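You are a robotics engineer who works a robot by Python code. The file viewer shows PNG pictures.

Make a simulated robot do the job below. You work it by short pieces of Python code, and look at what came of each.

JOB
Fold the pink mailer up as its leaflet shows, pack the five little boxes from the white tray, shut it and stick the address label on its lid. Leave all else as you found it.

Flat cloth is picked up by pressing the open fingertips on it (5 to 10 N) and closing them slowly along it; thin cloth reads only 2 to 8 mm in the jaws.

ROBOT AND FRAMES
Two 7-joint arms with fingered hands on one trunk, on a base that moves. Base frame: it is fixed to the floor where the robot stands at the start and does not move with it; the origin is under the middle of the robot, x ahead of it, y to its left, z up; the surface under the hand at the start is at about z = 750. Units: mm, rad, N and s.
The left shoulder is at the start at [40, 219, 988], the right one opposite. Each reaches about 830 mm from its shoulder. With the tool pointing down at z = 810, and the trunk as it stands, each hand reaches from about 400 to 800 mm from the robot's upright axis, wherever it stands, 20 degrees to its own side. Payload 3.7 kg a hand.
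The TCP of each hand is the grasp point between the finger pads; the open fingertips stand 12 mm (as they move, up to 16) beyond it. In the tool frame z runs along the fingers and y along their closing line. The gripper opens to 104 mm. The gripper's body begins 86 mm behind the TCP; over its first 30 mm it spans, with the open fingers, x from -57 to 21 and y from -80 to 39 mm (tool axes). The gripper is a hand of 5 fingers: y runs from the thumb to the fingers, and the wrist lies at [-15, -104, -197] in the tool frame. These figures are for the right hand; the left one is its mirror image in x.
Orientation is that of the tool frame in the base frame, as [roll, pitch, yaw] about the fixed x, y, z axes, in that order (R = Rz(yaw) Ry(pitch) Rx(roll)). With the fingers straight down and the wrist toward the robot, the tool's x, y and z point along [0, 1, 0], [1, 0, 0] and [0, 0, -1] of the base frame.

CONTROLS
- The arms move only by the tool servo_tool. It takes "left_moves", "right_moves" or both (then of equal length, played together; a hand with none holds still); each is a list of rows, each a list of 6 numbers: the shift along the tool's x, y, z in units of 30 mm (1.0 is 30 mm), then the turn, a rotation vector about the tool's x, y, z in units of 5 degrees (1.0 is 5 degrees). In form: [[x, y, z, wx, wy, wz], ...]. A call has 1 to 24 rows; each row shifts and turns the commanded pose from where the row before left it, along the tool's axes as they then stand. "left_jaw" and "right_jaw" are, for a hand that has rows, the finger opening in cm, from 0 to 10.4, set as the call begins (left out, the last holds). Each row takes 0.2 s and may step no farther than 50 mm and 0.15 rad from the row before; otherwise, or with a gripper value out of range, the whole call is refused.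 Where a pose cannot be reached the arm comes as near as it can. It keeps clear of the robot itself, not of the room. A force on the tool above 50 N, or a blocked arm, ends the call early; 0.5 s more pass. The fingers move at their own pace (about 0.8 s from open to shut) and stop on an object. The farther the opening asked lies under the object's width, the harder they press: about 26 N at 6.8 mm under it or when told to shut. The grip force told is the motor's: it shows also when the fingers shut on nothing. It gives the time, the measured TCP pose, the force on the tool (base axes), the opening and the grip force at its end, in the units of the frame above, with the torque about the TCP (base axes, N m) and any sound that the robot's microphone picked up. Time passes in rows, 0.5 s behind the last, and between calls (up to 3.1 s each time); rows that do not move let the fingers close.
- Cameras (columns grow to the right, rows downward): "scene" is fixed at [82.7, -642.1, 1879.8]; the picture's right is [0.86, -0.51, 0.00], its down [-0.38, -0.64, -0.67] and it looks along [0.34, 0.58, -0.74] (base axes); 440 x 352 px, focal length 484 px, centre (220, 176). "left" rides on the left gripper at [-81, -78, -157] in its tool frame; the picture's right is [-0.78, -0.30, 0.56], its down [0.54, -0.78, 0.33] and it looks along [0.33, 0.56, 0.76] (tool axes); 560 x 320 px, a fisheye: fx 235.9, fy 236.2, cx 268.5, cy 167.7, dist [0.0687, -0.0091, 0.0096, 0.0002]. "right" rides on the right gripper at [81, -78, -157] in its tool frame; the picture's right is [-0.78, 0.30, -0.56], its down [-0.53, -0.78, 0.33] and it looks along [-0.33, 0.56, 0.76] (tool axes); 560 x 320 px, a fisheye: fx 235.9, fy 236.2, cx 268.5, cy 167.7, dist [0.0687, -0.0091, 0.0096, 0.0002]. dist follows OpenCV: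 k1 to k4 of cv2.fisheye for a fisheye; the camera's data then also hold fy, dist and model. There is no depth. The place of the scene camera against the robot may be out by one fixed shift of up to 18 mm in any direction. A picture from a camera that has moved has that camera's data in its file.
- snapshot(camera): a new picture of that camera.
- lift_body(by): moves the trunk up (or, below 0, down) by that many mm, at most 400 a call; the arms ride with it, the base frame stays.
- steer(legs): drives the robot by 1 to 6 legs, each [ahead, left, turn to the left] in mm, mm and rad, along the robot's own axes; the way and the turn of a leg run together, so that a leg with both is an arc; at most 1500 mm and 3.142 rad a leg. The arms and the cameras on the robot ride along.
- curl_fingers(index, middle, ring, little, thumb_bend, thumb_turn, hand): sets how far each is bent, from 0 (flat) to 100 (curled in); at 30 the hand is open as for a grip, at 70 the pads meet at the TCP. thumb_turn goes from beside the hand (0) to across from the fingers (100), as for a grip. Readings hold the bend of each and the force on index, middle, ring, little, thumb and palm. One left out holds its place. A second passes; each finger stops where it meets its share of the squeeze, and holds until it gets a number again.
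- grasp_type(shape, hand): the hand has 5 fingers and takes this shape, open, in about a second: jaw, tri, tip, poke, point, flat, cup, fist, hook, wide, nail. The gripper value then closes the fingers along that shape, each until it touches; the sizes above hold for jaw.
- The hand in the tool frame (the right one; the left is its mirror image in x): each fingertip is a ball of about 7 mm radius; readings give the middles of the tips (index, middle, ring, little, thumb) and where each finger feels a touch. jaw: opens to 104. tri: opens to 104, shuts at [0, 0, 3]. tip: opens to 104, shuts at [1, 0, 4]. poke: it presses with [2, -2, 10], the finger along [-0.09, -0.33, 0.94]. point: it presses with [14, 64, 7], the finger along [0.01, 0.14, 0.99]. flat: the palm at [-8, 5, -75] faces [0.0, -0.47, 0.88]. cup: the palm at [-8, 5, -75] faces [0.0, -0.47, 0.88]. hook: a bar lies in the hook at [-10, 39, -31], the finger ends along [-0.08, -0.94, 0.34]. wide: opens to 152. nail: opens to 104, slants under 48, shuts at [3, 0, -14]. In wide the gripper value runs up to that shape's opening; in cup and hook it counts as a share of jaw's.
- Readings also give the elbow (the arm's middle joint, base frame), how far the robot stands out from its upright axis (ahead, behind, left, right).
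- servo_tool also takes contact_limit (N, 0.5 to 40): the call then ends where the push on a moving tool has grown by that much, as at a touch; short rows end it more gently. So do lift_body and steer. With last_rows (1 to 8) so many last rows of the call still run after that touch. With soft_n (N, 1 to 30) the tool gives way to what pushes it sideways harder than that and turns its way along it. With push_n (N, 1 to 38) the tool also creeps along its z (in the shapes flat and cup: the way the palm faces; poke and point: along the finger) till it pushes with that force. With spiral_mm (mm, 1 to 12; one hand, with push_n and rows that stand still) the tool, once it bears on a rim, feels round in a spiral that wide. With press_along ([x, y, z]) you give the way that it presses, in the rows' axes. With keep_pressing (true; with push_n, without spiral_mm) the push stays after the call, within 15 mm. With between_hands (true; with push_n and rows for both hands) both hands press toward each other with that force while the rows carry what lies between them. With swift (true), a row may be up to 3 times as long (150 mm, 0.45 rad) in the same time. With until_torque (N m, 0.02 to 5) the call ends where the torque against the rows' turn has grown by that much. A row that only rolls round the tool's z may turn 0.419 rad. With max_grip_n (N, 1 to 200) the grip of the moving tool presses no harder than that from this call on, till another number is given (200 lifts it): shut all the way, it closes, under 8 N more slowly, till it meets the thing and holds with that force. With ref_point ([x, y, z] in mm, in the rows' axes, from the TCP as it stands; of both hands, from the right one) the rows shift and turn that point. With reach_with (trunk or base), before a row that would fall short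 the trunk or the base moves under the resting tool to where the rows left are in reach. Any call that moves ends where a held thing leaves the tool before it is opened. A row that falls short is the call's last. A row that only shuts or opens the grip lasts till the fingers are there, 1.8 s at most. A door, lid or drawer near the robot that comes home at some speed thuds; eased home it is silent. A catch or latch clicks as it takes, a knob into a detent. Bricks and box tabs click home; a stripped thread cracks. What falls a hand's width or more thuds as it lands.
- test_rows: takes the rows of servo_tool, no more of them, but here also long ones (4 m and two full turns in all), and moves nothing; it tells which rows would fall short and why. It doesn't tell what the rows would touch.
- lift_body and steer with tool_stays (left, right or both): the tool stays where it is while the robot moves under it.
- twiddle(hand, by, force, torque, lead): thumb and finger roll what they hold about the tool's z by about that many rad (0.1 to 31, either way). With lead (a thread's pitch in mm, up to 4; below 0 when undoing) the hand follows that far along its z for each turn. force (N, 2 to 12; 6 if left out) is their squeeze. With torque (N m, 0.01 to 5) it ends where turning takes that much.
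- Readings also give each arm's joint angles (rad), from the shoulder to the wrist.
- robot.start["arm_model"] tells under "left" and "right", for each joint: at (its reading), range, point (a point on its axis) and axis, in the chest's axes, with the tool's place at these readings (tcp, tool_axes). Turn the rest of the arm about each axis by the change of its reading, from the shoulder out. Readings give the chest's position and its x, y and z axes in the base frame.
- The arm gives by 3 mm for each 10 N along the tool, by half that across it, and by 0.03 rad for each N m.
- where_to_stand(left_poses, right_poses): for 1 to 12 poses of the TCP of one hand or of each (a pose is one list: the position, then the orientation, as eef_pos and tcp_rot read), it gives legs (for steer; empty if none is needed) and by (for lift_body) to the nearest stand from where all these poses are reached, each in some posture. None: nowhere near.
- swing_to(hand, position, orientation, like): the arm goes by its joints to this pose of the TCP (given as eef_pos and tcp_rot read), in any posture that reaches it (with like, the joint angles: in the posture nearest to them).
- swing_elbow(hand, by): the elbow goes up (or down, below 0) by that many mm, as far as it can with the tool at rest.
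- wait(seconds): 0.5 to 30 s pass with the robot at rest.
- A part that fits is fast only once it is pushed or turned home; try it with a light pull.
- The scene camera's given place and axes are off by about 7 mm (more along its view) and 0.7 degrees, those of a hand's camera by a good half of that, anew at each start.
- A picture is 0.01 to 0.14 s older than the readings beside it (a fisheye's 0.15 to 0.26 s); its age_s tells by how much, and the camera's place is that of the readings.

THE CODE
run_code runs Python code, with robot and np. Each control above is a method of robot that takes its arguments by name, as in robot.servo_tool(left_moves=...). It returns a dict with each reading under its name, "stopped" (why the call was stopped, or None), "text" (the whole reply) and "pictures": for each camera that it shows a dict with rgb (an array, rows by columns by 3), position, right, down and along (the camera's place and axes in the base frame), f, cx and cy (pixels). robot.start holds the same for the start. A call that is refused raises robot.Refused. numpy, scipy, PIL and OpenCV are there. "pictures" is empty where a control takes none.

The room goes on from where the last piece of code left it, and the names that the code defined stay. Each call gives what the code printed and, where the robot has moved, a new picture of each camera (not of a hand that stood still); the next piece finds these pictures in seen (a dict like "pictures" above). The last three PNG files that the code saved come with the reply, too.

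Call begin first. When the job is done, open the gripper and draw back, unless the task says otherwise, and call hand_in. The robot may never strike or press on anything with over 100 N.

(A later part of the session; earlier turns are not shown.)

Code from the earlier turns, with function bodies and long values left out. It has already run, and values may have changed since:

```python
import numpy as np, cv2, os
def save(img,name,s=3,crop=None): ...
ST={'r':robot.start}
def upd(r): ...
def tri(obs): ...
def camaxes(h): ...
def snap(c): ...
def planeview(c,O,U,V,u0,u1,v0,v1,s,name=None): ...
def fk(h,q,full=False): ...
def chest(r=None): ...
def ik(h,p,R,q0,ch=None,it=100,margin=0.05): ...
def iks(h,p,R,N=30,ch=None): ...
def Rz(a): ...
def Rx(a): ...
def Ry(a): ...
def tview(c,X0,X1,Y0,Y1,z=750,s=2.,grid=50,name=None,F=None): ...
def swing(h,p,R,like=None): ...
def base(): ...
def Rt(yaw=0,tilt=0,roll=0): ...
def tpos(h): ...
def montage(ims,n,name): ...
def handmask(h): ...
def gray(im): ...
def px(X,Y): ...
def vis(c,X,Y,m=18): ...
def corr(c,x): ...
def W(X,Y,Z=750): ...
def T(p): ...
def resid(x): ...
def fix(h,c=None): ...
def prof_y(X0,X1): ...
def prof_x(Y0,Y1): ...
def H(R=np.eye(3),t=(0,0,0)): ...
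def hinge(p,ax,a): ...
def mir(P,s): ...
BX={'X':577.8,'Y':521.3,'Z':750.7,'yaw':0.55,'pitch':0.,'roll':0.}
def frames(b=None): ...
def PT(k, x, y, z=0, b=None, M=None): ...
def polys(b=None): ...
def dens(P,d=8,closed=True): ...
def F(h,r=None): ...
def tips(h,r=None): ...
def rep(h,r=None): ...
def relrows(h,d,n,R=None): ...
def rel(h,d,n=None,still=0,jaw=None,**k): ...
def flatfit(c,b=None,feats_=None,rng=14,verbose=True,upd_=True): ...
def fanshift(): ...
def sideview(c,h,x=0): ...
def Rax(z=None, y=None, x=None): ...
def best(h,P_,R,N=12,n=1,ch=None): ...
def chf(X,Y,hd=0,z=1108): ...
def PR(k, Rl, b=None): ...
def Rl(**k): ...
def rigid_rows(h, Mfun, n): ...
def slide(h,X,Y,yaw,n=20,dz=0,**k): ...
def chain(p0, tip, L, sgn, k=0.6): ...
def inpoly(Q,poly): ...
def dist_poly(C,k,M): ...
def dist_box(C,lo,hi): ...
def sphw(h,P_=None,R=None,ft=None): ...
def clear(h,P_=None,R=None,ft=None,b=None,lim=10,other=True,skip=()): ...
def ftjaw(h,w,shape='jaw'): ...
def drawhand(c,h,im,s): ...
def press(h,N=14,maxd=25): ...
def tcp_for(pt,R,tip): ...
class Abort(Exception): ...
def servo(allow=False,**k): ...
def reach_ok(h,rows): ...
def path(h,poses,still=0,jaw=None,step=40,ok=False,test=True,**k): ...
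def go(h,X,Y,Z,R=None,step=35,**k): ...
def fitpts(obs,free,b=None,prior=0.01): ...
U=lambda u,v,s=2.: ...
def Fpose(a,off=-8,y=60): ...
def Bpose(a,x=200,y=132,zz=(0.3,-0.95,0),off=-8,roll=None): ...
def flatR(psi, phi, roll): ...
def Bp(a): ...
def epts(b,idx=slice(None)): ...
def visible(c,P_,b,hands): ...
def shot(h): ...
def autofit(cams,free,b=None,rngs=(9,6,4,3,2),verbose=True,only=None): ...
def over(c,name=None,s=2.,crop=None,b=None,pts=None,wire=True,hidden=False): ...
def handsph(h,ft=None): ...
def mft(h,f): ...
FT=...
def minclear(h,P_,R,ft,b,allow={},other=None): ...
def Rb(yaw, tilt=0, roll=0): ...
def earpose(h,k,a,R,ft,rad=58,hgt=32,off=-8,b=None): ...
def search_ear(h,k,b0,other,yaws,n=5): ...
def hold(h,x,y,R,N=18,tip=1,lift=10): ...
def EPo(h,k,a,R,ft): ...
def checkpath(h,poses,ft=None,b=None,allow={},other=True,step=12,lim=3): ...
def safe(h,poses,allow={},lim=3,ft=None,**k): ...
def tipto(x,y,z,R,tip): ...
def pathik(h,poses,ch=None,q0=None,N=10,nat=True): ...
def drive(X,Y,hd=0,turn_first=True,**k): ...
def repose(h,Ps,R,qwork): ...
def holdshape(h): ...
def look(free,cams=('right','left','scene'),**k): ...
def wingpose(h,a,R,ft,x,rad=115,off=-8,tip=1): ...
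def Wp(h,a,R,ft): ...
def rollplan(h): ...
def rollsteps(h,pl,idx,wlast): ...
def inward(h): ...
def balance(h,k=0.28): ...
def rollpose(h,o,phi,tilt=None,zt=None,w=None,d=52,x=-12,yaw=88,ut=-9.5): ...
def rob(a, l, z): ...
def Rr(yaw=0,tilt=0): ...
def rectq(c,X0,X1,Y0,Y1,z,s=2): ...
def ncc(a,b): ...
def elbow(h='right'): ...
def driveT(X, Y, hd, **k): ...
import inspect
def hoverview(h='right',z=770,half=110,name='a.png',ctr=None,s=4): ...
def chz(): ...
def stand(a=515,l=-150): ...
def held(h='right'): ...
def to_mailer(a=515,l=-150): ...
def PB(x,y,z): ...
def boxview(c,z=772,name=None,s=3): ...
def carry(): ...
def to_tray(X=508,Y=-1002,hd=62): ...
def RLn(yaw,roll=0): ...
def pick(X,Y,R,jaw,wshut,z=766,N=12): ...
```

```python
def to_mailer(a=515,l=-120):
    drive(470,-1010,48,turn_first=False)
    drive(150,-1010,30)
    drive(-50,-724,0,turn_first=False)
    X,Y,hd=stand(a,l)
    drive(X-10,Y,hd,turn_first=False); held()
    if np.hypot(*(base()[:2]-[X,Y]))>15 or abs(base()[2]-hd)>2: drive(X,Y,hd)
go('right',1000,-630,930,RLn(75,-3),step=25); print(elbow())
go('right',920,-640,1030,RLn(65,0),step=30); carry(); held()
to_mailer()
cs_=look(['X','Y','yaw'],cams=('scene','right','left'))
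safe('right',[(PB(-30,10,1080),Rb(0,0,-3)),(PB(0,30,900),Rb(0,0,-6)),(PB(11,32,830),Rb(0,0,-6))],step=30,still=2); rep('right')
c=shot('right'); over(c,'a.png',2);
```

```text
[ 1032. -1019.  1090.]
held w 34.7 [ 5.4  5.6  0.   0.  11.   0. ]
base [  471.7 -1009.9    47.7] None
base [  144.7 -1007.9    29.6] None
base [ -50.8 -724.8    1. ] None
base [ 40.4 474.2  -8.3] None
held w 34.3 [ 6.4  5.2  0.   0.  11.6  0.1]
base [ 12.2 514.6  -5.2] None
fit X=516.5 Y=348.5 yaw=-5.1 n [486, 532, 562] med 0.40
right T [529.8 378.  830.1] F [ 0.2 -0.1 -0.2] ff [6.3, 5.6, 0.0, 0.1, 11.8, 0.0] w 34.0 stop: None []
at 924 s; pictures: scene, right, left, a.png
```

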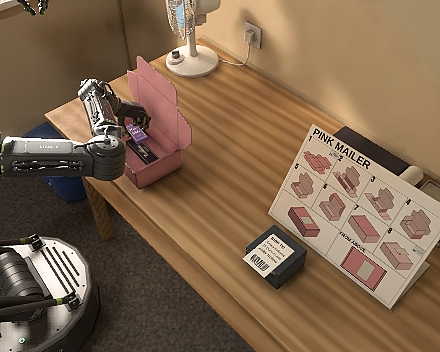

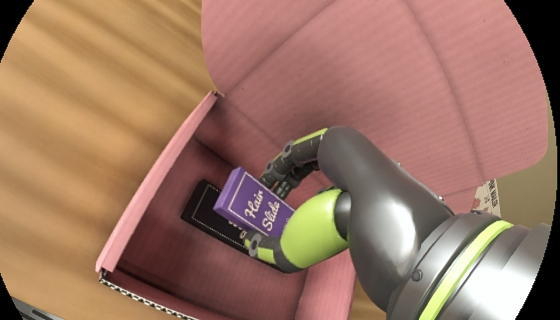

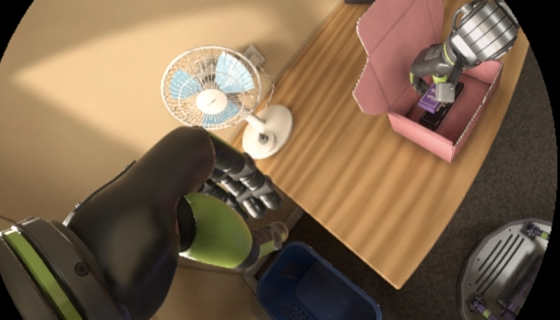

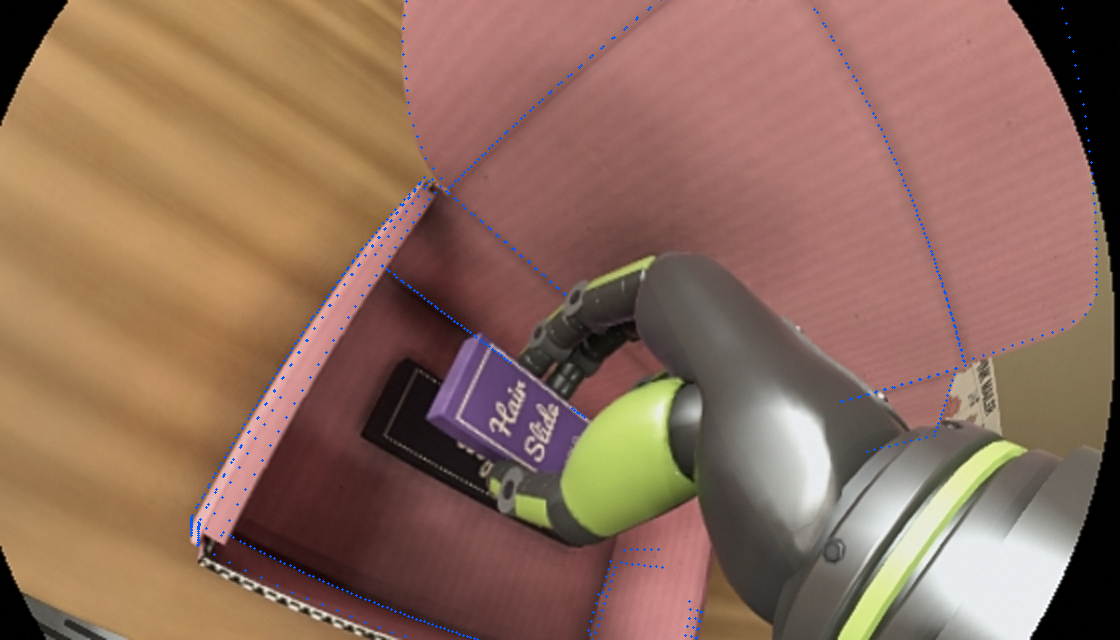

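```python
R_=Rb(0,0,-6)
go('right',*PB(12.5,31,800),R_,step=15)
go('right',*PB(12.5,31,775),R_,step=4,contact_limit=2.5,ok=True); rep('right')
r=servo(right_moves=[[0]*6]*4,right_jaw=4.8); rep('right')
go('right',*PB(10,31,860),R_,step=15)
go('right',*PB(-30,0,960),Rb(0),step=30,still=1)
cs_=look(['X','Y','yaw'],cams=('scene','right'))
montage([boxview(cs_[1],z=z) for z in (772,790)],2,'a.png')
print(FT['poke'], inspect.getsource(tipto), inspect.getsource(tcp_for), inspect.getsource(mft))
```

```text
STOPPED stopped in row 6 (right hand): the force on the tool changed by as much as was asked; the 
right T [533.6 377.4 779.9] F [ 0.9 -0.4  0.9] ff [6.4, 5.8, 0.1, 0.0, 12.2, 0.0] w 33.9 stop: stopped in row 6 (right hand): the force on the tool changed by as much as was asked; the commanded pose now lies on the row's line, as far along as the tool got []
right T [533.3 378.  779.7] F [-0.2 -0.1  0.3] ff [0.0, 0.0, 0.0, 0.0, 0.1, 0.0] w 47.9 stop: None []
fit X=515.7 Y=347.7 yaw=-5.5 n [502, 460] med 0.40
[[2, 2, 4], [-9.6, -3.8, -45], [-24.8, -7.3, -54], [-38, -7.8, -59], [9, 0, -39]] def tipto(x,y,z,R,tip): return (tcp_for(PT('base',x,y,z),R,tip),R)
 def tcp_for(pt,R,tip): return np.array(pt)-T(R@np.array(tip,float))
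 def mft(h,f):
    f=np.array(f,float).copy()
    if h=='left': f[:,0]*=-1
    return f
at 931 s; pictures: scene, right, a.png
```

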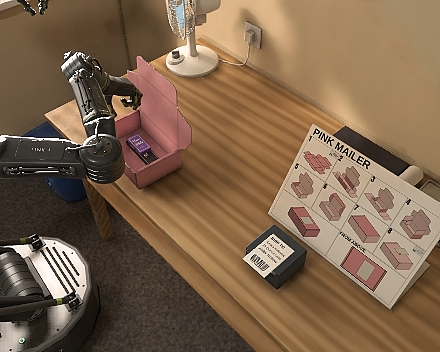

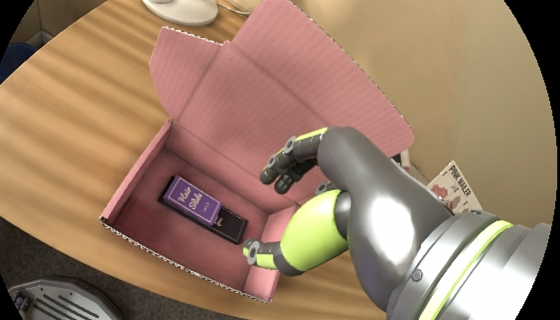

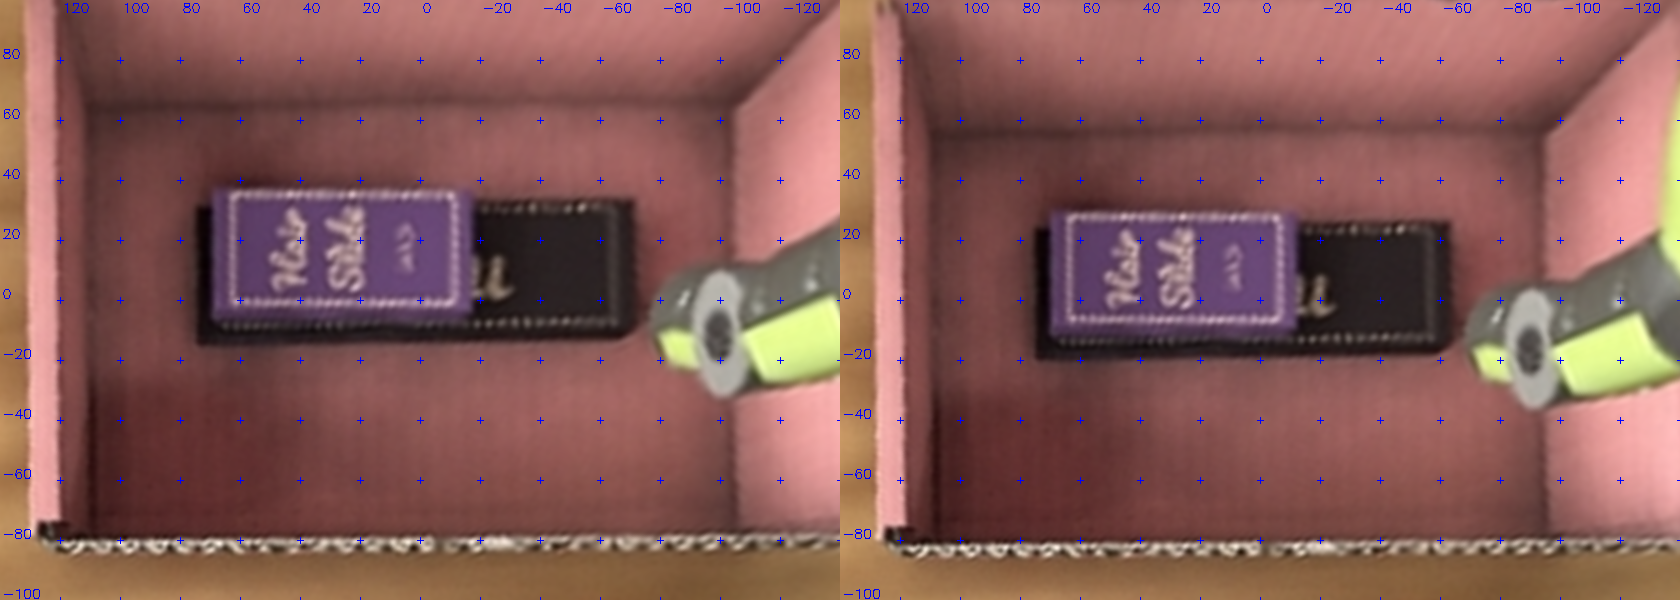

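```python
ftp=np.array(FT['poke'],float)
for yaw in (0,45,80):
  for tilt in (0,5,10,15):
    R_=Rb(yaw,tilt)
    print(yaw,tilt,[clear('right',tcp_for(PB(x,10,761),R_,ftp[0]),R_,ftp,lim=15,skip=('base','table'),other=False) for x in (-24,24)])
```

```text
0 0 [[('F', 'thumb1', -3)], [('B', 'middle1', 14)]]
0 5 [[('F', 'thumb1', -8)], []]
0 10 [[('F', 'thumb1', -12)], []]
0 15 [[('F', 'thumb1', -13)], []]
45 0 [[('F', 'thumb1', 7)], [('B', 'little1', 2), ('lid', 'palm', 0)]]
45 5 [[('F', 'thumb1', 4)], [('B', 'little1', 6), ('lid', 'palm', 6)]]
45 10 [[('F', 'thumb1', 1)], [('B', 'little1', 9), ('lid', 'little1', 11)]]
45 15 [[('F', 'thumb1', -2)], [('B', 'little1', 13), ('lid', 'little1', 14)]]
80 0 [[], [('B', 'little1', 1), ('lid', 'palm', -3)]]
80 5 [[], [('B', 'little1', 2), ('lid', 'palm', -2)]]
80 10 [[], [('B', 'little1', 3), ('lid', 'palm', -1)]]
80 15 [[], [('B', 'little1', 4), ('lid', 'palm', 1)]]
at 931 s; pictures: none, as the robot has not moved
```

```python
r=upd(robot.grasp_type(shape='poke',hand='right')); upd(robot.wait(seconds=0.5))
ftp=np.array(ST['r']['right_fingertips']); print(ftp); t0_=ftp[0]
def tp_(x,y,z,R): return (tcp_for(PB(x,y,z),R,t0_),R)
Ra,Rb_=Rb(50,2),Rb(30,14)
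safe('right',[tp_(-15,10,880,Ra),tp_(-23,10,800,Ra),tp_(-23,10,775,Ra)],step=25,allow={'base':1,'table':1} if False else {},lim=1)
rep('right'); c=shot('right'); over(c,'a.png',2);
```

```text
[[  1.9   0.8   3.1]
 [ -9.3  -3.7 -47.5]
 [-25.4  -7.5 -55.2]
 [-38.5  -8.7 -62.5]
 [  6.2  -3.  -40.9]]
right T [494.3 354.9 780.1] F [ 0.2 -0.5  0.3] ff [0.0, 0.1, 0.1, 0.1, 0.0, 0.1] w 0.0 stop: None []
at 936 s; pictures: scene, right, a.png
```

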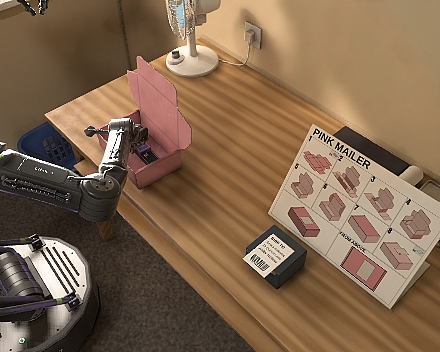

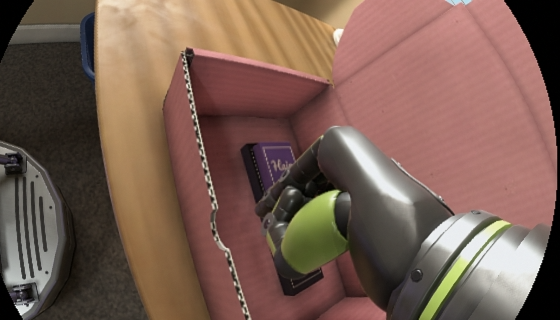

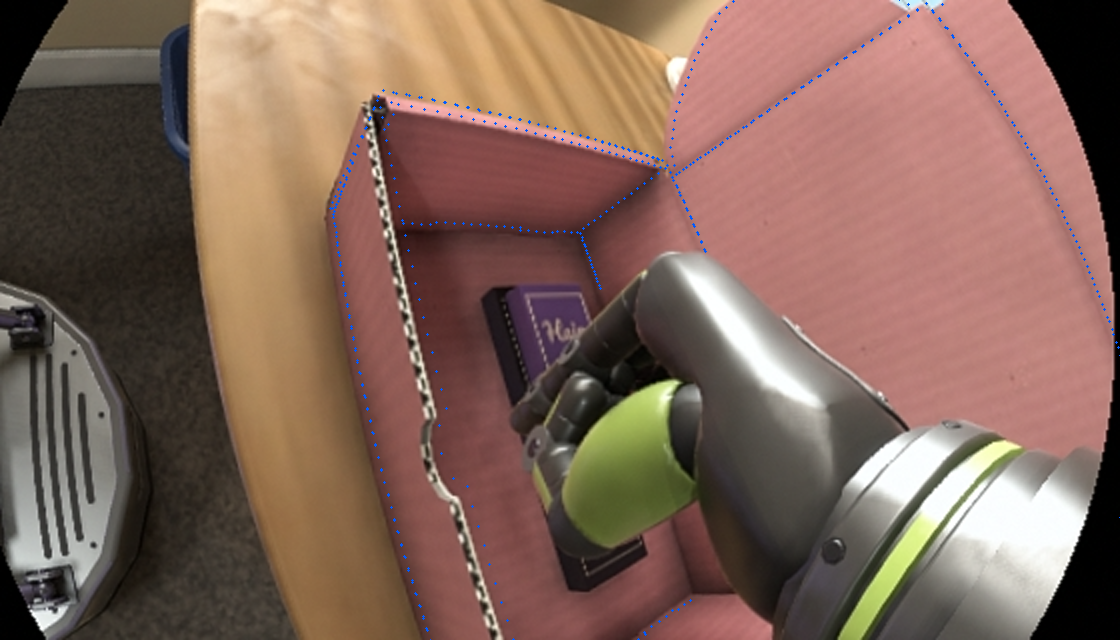

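```python
P_,R_=tp_(-23,10,760.5,Ra); go('right',*P_,R_,step=5,contact_limit=3,ok=True); rep('right')
al={'base':['index3'],'table':['index3']}
safe('right',[tp_(-12,10,760.5,Rb(45,6)),tp_(23,10,760.5,Rb_)],step=4,allow=al,lim=1,contact_limit=3,ok=True); rep('right'); print(np.round(Rz(-BX['yaw'])@(tips('right')[0]-PB(0,0,0)),1))
safe('right',[tp_(15,10,763,Rb_),tp_(5,10,860,Rb(25,10))],step=15,allow=al,lim=0)
r=upd(robot.grasp_type(shape='tri',hand='right')) if False else None
go('right',*PB(-30,0,960),Rb(0),step=30,still=1)
cs_=look(['X','Y','yaw'],cams=('scene','right'))
montage([boxview(cs_[1],z=z) for z in (766,782)],2,'a.png')
```

```text
right T [492.8 358.6 764.1] F [-0.2  1.4  1.9] ff [2.0, 0.0, 0.1, 0.1, 0.0, 0.1] w 0.0 stop: None []
STOPPED stopped in row 5 (right hand): the force on the tool changed by as much as was asked; the 
right T [502.7 356.  763.9] F [-0.5 -0.5  3. ] ff [3.2, 0.0, 0.0, 0.1, 0.1, 0.0] w 0.0 stop: stopped in row 5 (right hand): the force on the tool changed by as much as was asked; the commanded pose now lies on the row's line, as far along as the tool got []
[-15.2   9.  760.5]
fit X=513.6 Y=347.3 yaw=-6.4 n [484, 374] med 0.43
at 942 s; pictures: scene, right, a.png
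```

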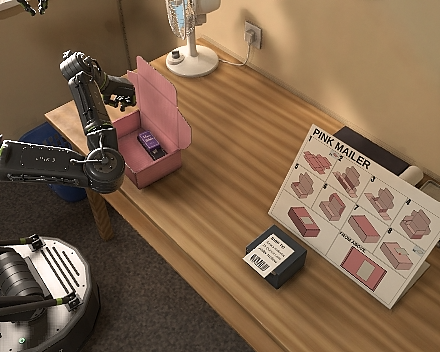

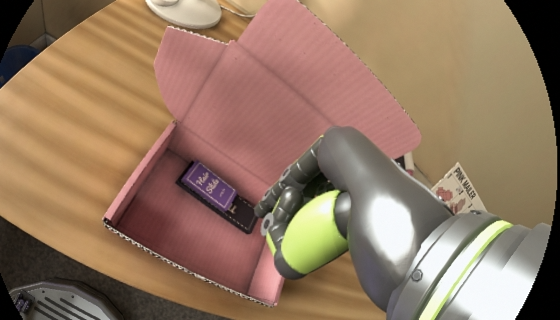

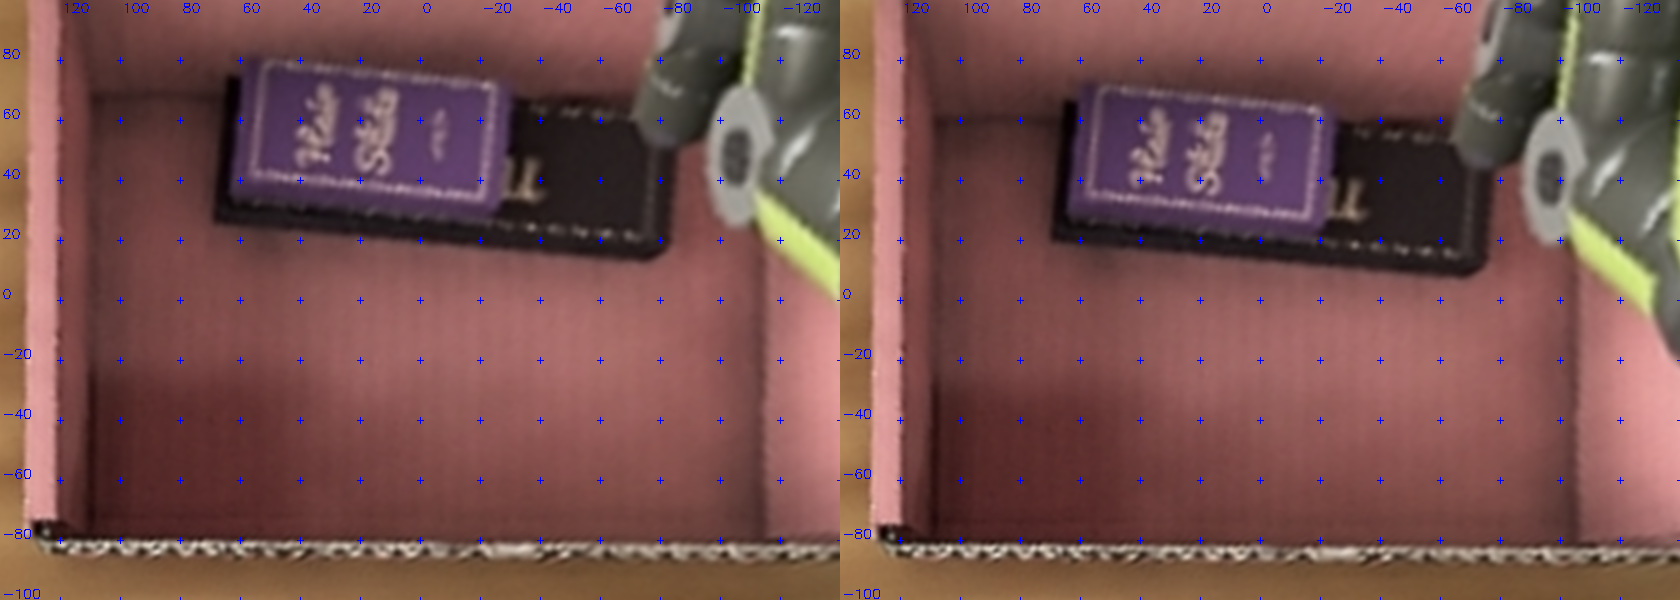

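```python
R2_=Rb(25,14)
safe('right',[tp_(-5,-22,870,R2_),tp_(2,-22,790,R2_),tp_(3,-22,768,R2_)],step=25,allow=al,lim=1,still=1)
print(np.round(Rz(-BX['yaw'])@(tips('right')[0]-PB(0,0,0)),1))
safe('right',[tp_(5,-22,763,R2_),tp_(24,-22,763,R2_)],step=4,allow=al,lim=1,contact_limit=3,ok=True); rep('right'); print(np.round(Rz(-BX['yaw'])@(tips('right')[0]-PB(0,0,0)),1))
rel('right',Rz(BX['yaw'])@[-8,0,3],n=2); rel('right',[0,0,90],n=4)
go('right',*PB(-40,-30,960),Rb(0),step=30,still=1)
cs_=look(['X','Y','yaw'],cams=('scene','right'))
montage([boxview(cs_[1],z=z) for z in (768,784)],2,'a.png')
```

```text
[  0.6 -24.  761.7]
right T [535.2 319.8 767.6] F [0.7 0.6 0.4] ff [0.1, 0.1, 0.0, 0.0, 0.0, 0.0] w 0.0 stop: None []
[ 23.7 -22.5 765. ]
fit X=515.8 Y=348.4 yaw=-5.3 n [457, 449] med 0.43
at 950 s; pictures: scene, right, a.png
```

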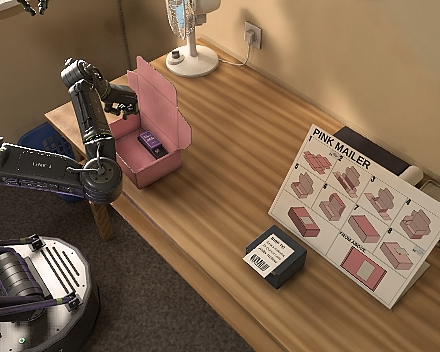

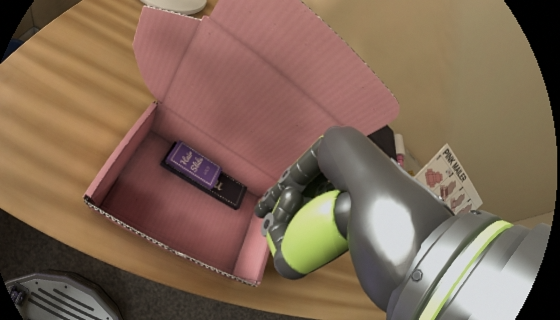

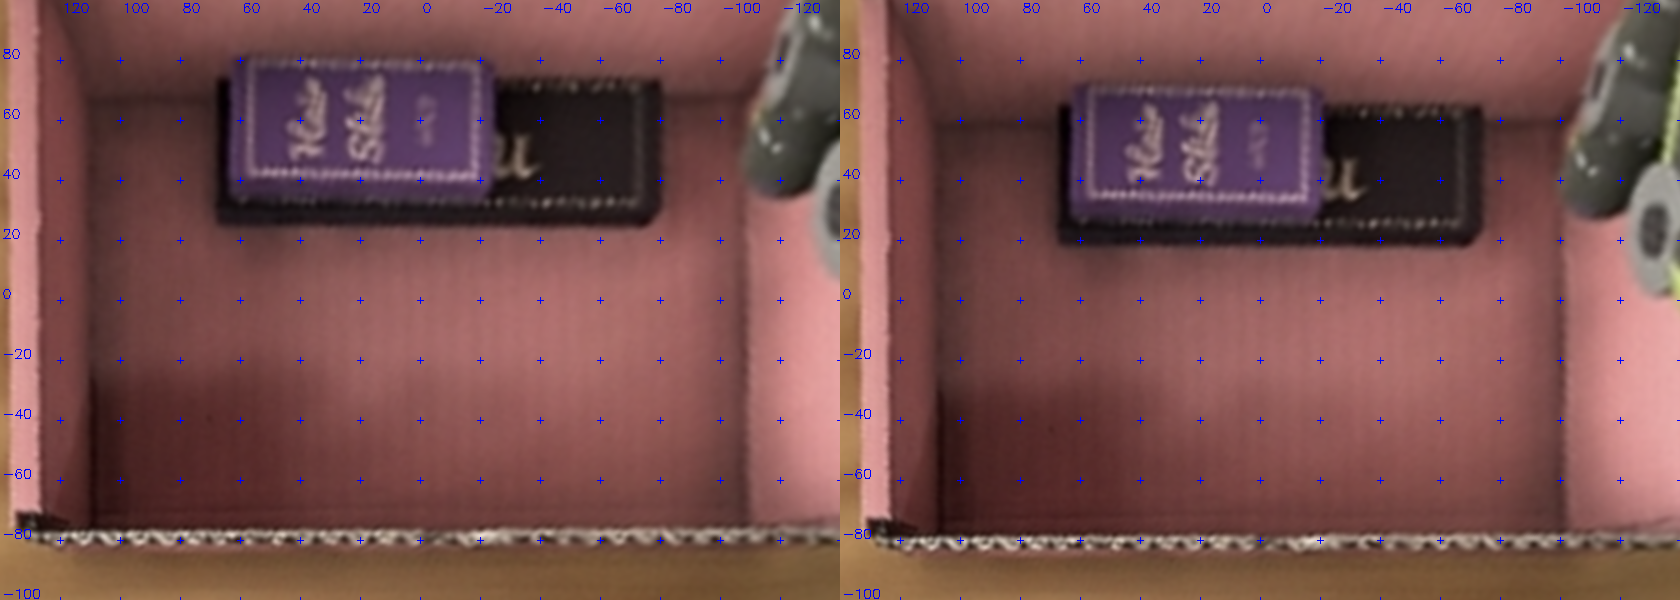

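```python
def to_tray(X=508,Y=-1002,hd=62):
    drive(-40,-100,0,turn_first=False)
    drive(-50,-724,0,turn_first=False)
    drive(150,-1010,30)
    drive(460,-1010,48,turn_first=False)
    drive(X,Y,hd,turn_first=False)
def to_mailer(a=515,l=-120):
    drive(470,-1010,48,turn_first=False)
    drive(150,-1010,30)
    drive(-50,-724,0,turn_first=False)
    drive(-40,-100,0,turn_first=False)
    X,Y,hd=stand(a,l)
    drive(X-10,Y,hd,turn_first=False); held()
    if np.hypot(*(base()[:2]-[X,Y]))>15 or abs(base()[2]-hd)>2: drive(X,Y,hd)
safe('right',[(PB(-50,0,1090),Rb(0))]); r=upd(robot.grasp_type(shape='tri',hand='right')); carry()
to_tray(505,-1002,64); print(elbow('right'),chz())
cr=shot('right'); cl=shot('left')
save(cr['rgb'],'a.png',2.5); save(cl['rgb'],'b.png',2.5)
```

```text
base [-30.1 -95.9   0.8] None
base [ -52.  -732.8    0.5] None
base [  147.9 -1003.9    30.1] None
base [  468.7 -1007.7    47.9] None
base [ 506.8 -999.4   63.4] None
[1009. -949. 1188.] 1123.3
at 971 s; pictures: scene, right, left, a.png, b.png
```

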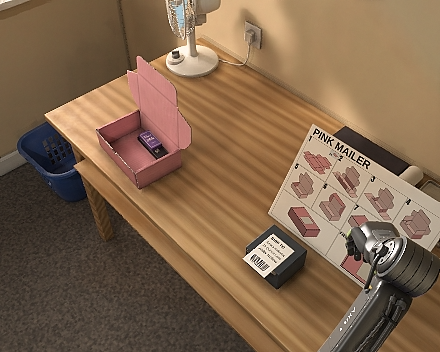

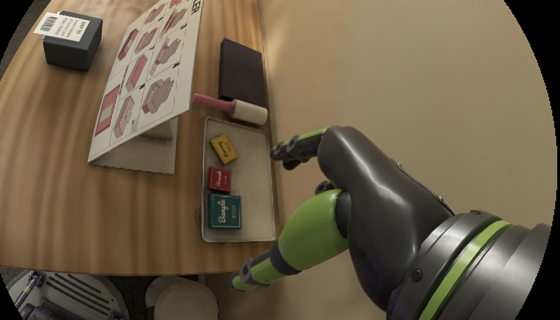

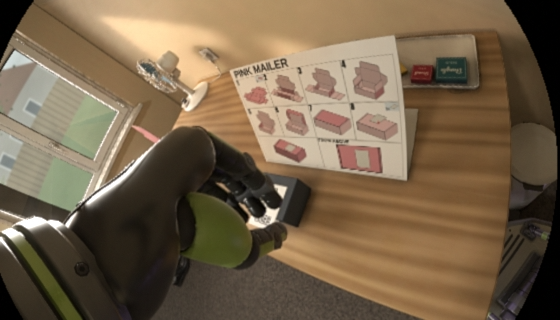

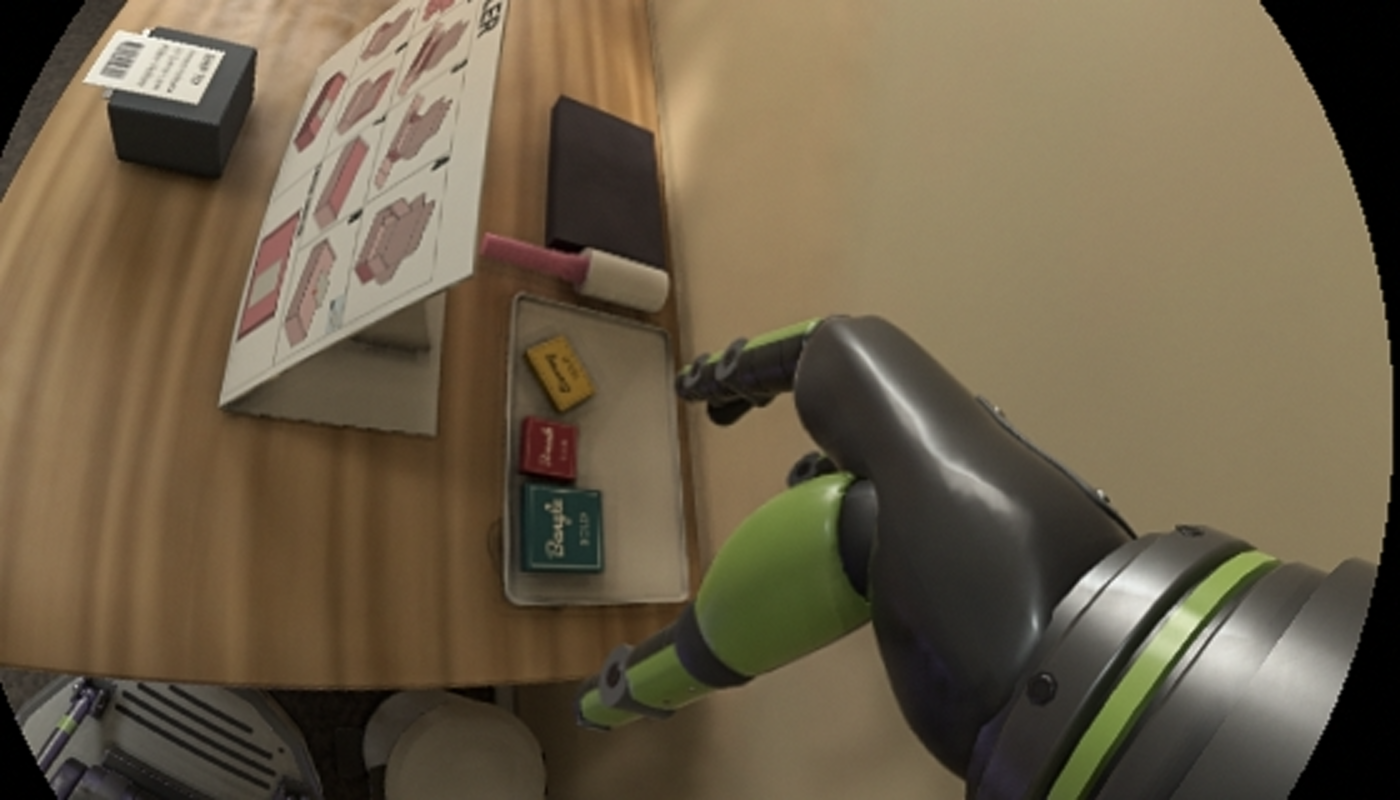

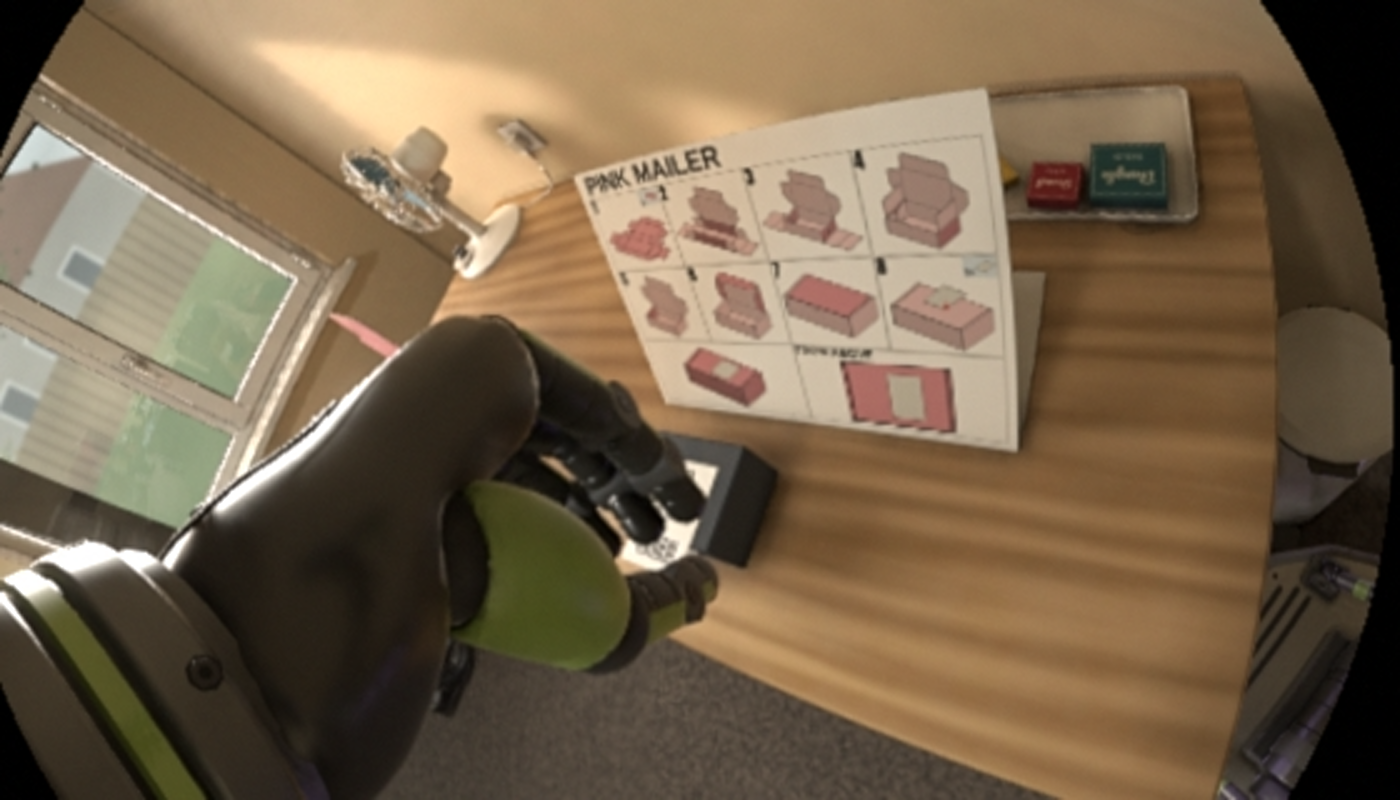

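```python
f=lambda u,v:((u+.5)/2.5-.5,(v+.5)/2.5-.5)
ptop,e=tri([(cr,*f(473,274)),(cl,*f(987,89))]); print(T(ptop),e)
pbot,e=tri([(cr,*f(220,405)),(cl,*f(1018,450))]); print(T(pbot),e)
prear,e=tri([(cr,*f(436,435)),(cl,*f(1045,273))]); print(T(prear),e)
pf,e=tri([(shot('scene'),313,124),(cl,*f(574,174))]); print(T(pf),e)
LT,LB,LF=T(ptop),T(pbot),T(pf)
# leaflet plate as a cloud of points
U_=np.linspace(0,1,40); LP=np.array([LB+(LT-LB)*a+(LF-LT)*b for a in U_ for b in U_])
def leafclear(P_,R,ft):
    N_,C,r_=sphw('right',P_,R,ft); D=np.linalg.norm(C[:,None]-LP,axis=2).min(1)-r_; i=D.argmin(); return str(N_[i]),round(float(D[i]))
for hd_,roll in ((33,0),(33,8),(123,0),(123,10)):
    print(hd_,roll,[leafclear((960.5,-450,z),RLn(hd_,roll),ftjaw('right',65,'tri')) for z in (766,800,830,860)],
      pathik('right',[((960.5,-450,z),RLn(hd_,roll)) for z in (830,766)],ch=chf(507,-999,63.4,1070),q0=ST['r']['right_joint angles']))
```

```text
[ 801.3 -521.5 1009. ] [0.9382289677899179, 0.7878910191317308]
[ 649.7 -521.9  749.5] [0.9858825488567307, 0.9490301103111634]
[ 844.6 -520.6  740.9] [0.544416032847703, 0.5249331914482556]
[ 794.2 -107.7 1014.3] [0.2716627096822587, 0.20918570509004356]
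33 0 [('wrist', 33), ('wrist', 24), ('cam', 23), ('cam', 23)] (0.62, [1.46, 0.25, -1.48, 0.89, 0.83, -1.32, 1.26], [1.36, 0.21, -1.51, 0.82, 0.79, -1.21, 1.3])
33 8 [('wrist', 52), ('wrist', 43), ('cam', 34), ('cam', 38)] (0.72, [1.42, 0.35, -1.44, 1.03, 0.82, -1.25, 1.35], [1.32, 0.32, -1.47, 0.96, 0.76, -1.13, 1.39])
123 0 [('cam', 135), ('cam', 122), ('cam', 116), ('cam', 116)] (-0.04, [1.48, 0.12, -1.2, 0.13, 1.79, -1.21, -1.16], [1.4, 0.04, -1.18, 0.03, 1.82, -1.14, -1.3])
123 10 [('cam', 149), ('cam', 139), ('cam', 136), ('cam', 138)] (-0.14, [1.42, 0.28, -1.23, 0.43, 1.85, -1.27, -0.94], [1.32, 0.28, -1.26, 0.43, 1.89, -1.18, -1.01])
at 971 s; pictures: none, as the robot has not moved
```

```python
go('right',940,-640,1060,RLn(55,0),step=30,jaw=6.4); print(elbow())
r=upd(robot.lift_body(by=-50)); print(chz())
Ry_=RLn(33,7)
go('right',1000,-560,900,RLn(40,5),step=30); print(elbow())
print([leafclear(P_,R,None) for P_,R in [((990,-500,850),Ry_),((975,-470,830),Ry_),((965,-455,820),Ry_)]])
go('right',990,-490,840,Ry_,step=25); print(elbow())
go('right',963,-452,815,Ry_,step=15,still=2); print(elbow()); rep('right')
c=hoverview(z=768)
```

```text
[1022. -977. 1154.]
1077.1
[1011. -940. 1059.]
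[('cam', 62), ('cam', 46), ('cam', 38)]
[ 966. -874. 1031.]
[ 929. -838. 1022.]
right T [ 962.6 -451.3  815.8] F [-0.   0.5 -0.2] ff [0.0, 0.1, 0.0, 0.1, 0.0, 0.1] w 63.0 stop: None []
at 978 s; pictures: scene, right, left, a.png
```

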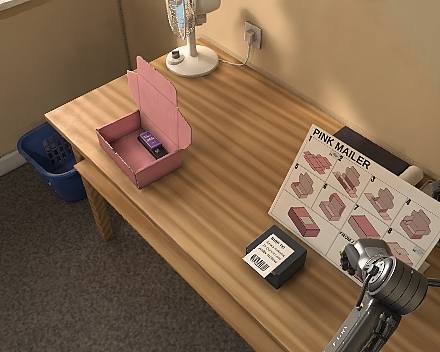

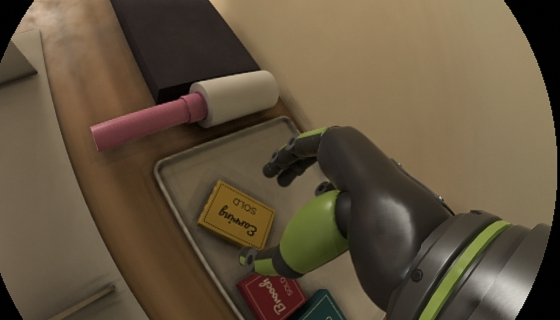

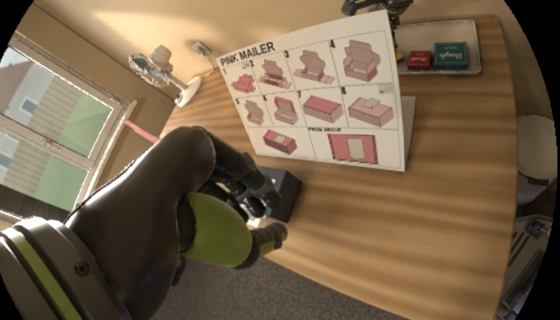

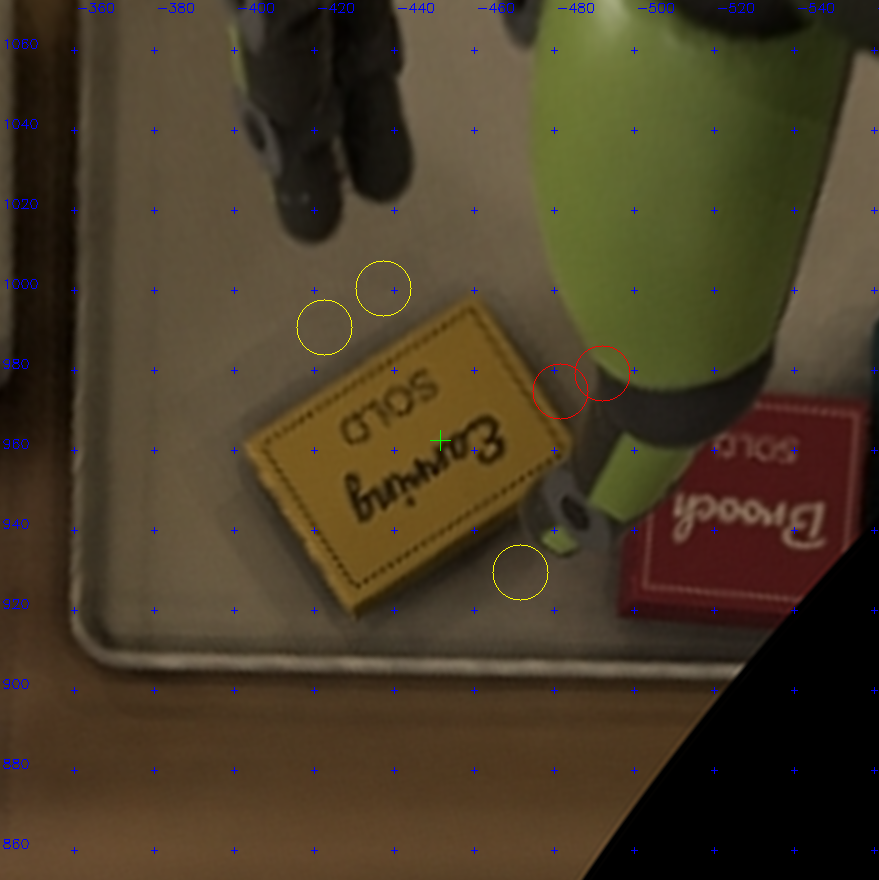

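```python
pick(961,-445,Ry_,6.2,3.0,z=767); print(elbow())
```

```text
right T [ 962.1 -446.2  766.7] F [-0.7 -0.7  0.9] ff [0.1, 0.8, 0.0, 0.1, 0.1, 0.0] w 61.4 stop: None []
[[ 990. -419.  763.]
 [ 999. -433.  763.]
 [ 930. -466.  764.]]
right T [ 962.4 -446.6  766.5] F [0.3 0.5 1.4] ff [6.6, 6.5, 0.1, 0.0, 11.4, 0.1] w 44.0 stop: None []
right T [ 962.2 -444.3  807.6] F [ 0.2 -0.1 -0.1] ff [6.5, 4.8, 0.0, 0.0, 11.2, 0.1] w 44.4 stop: None []
[ 929. -824. 1019.]
at 984 s; pictures: scene, right, a.png
```

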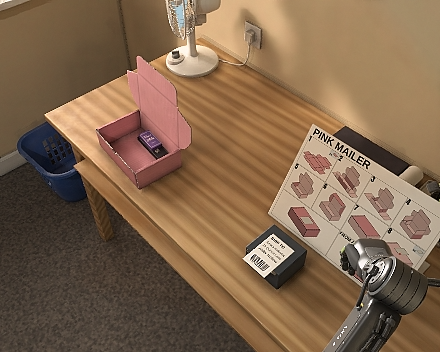

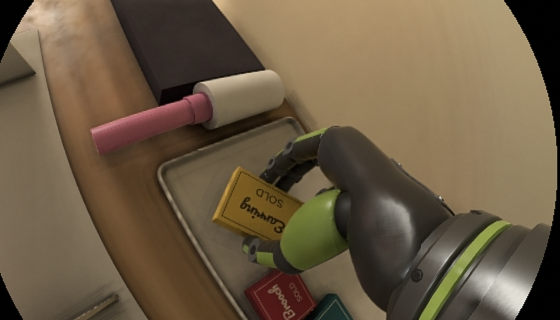

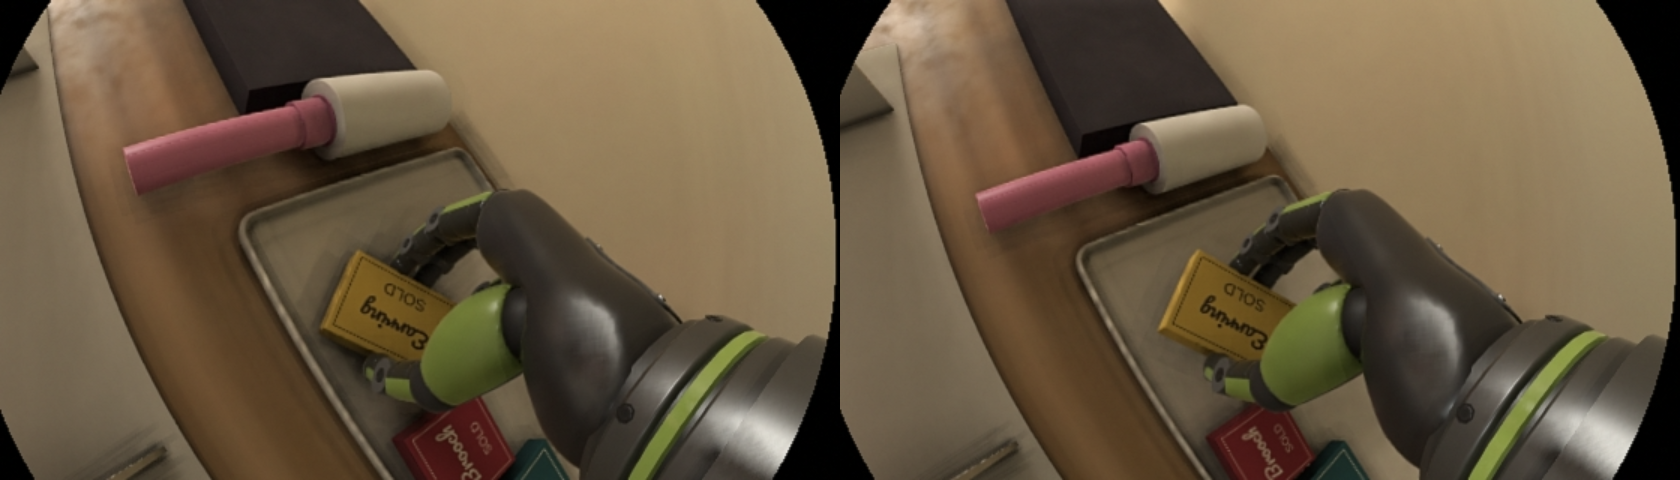

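```python
go('right',1000,-540,870,RLn(38,6),step=25); go('right',990,-600,940,RLn(45,3),step=30); go('right',940,-650,1010,RLn(55,0),step=30)
r=upd(robot.lift_body(by=50)); carry(); held()
to_mailer(515,-120)
cs_=look(['X','Y','yaw'],cams=('scene','right','left'))
for y in (-45,-50,-55):
    print(y,clear('right',PB(-14,y,766),Rb(88,0,7),ftjaw('right',56,'tri'),lim=25,skip=('base','table')))
for y in (25,30,35,40):
    print('teal',y,clear('right',PB(-12,y,766),Rb(90,0,0),ftjaw('right',88,'tri'),lim=25,skip=('base','table')))
print(pathik('right',[(PB(-60,-40,1050),Rb(20,0,0)),(PB(-30,-50,900),Rb(88,0,7)),(PB(-14,-50,766),Rb(88,0,7))],q0=ST['r']['right_joint angles']))
```

```text
held w 43.9 [ 6.3  4.8  0.1  0.  11.2  0.1]
base [  469.9 -1013.4    47.5] None
base [  152.5 -1003.3    30.7] None
base [ -48.7 -719.4   -1.2] None
base [-38.2 -99.5  -0.9] None
base [  8.2 521.7  -5.4] None
held w 43.8 [ 6.2  4.9  0.1  0.  11.1  0. ]
fit X=517.0 Y=349.0 yaw=-5.0 n [476, 511, 552] med 0.39
-45 [('eFR', 'thumb1', 14), ('eBR', 'thumb1', 21), ('oR', 'thumb1', 20), ('sR', 'thumb1', 16), ('iR', 'thumb1', 12), ('fR', 'wrist', 17)]
-50 [('eFR', 'thumb1', 9), ('eBR', 'thumb1', 17), ('oR', 'thumb1', 15), ('sR', 'thumb1', 12), ('iR', 'thumb1', 7), ('fR', 'wrist', 17)]
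-55 [('eFR', 'thumb1', 4), ('eBR', 'thumb1', 14), ('oR', 'thumb1', 10), ('sR', 'thumb1', 7), ('iR', 'thumb1', 2), ('fR', 'wrist', 17)]
teal 25 []
teal 30 [('eFL', 'middle1', 25), ('iL', 'middle1', 20)]
teal 35 [('eFL', 'middle2', 20), ('eBL', 'middle1', 21), ('oL', 'middle1', 22), ('sL', 'middle1', 22), ('iL', 'middle1', 15)]
teal 40 [('eFL', 'middle2', 15), ('eBL', 'middle1', 16), ('oL', 'middle1', 17), ('sL', 'middle1', 17), ('iL', 'middle1', 10)]
(0.47, [1.6, 0.91, -1.18, 2.04, 1.33, -1.47, 0.76], [1.1, 0.63, -1.26, 1.13, 1.87, -1.25, -1.19])
at 1008 s; pictures: scene, right, left
```

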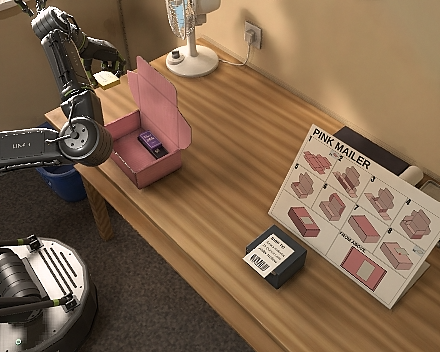

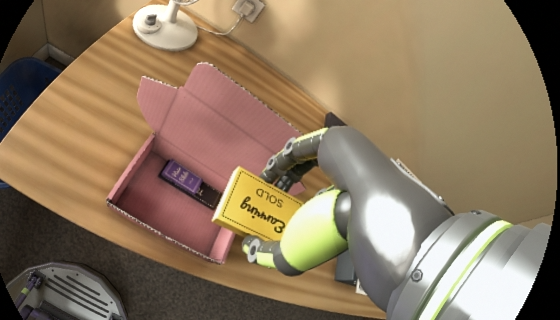

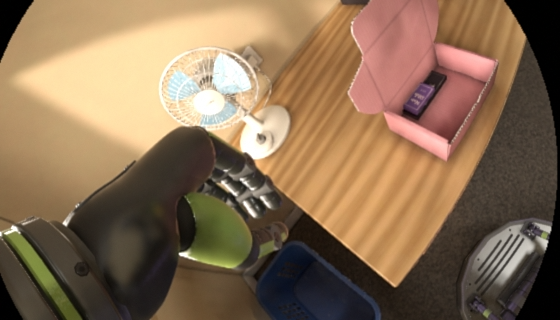

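```python
def put(x,y,R,z,wopen,zpre=None):
    zpre=zpre or z+20
    go('right',*PB(x,y,zpre),R,step=15,still=2)
    e=tpos('right')-PB(x,y,zpre); e[2]=0; print('err',np.round(e,1))
    r=go('right',*(PB(x,y,z-9)-e*0.5),R,step=4,contact_limit=2.5,ok=True); rep('right')
    if not r['stopped']: raise Abort('no touch')
    if tpos('right')[2]>z+7: raise Abort('touch too high')
    r=servo(right_moves=[[0]*6]*4,right_jaw=wopen); rep('right')
    rel('right',[0,0,30],n=4); rel('right',[0,0,850-tpos('right')[2]],n=3)
R_=Rb(88,0,7)
safe('right',[(PB(-70,-40,1040),Rb(20,0,0)),(PB(-40,-45,930),Rb(70,0,4)),(PB(-16,-47,850),R_)],step=30,still=1); rep('right'); print(elbow())
c=shot('right'); over(c,'b.png',2)
put(-13,-47,R_,766,5.6)
safe('right',[(PB(-45,-40,930),Rb(70,0,3)),(PB(-50,-30,960),Rb(0))],step=30,still=1)
cs_=look(['X','Y','yaw'],cams=('scene','right'))
montage([boxview(cs_[1],z=z) for z in (768,)],1,'a.png')
```

```text
right T [494.4 303.1 848.9] F [ 0.5 -0.3 -0.3] ff [6.3, 4.2, 0.0, 0.0, 10.5, 0.0] w 42.5 stop: None []
[ 247.   90. 1036.]
err [0.5 1.  0. ]
STOPPED stopped in row 7 (right hand): the force on the tool changed by as much as was asked; the 
right T [501.2 302.9 765. ] F [0.2 0.5 0.3] ff [6.5, 5.5, 0.0, 0.1, 11.3, 0.0] w 43.5 stop: stopped in row 7 (right hand): the force on the tool changed by as much as was asked; the commanded pose now lies on the row's line, as far along as the tool got []
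right T [501.  302.9 765.5] F [-0.4 -0.1  0.9] ff [0.0, 1.4, 0.0, 0.0, 0.0, 0.1] w 57.1 stop: None []
fit X=516.3 Y=347.0 yaw=-5.5 n [469, 484] med 0.43
at 1022 s; pictures: scene, right, b.png, a.png
```

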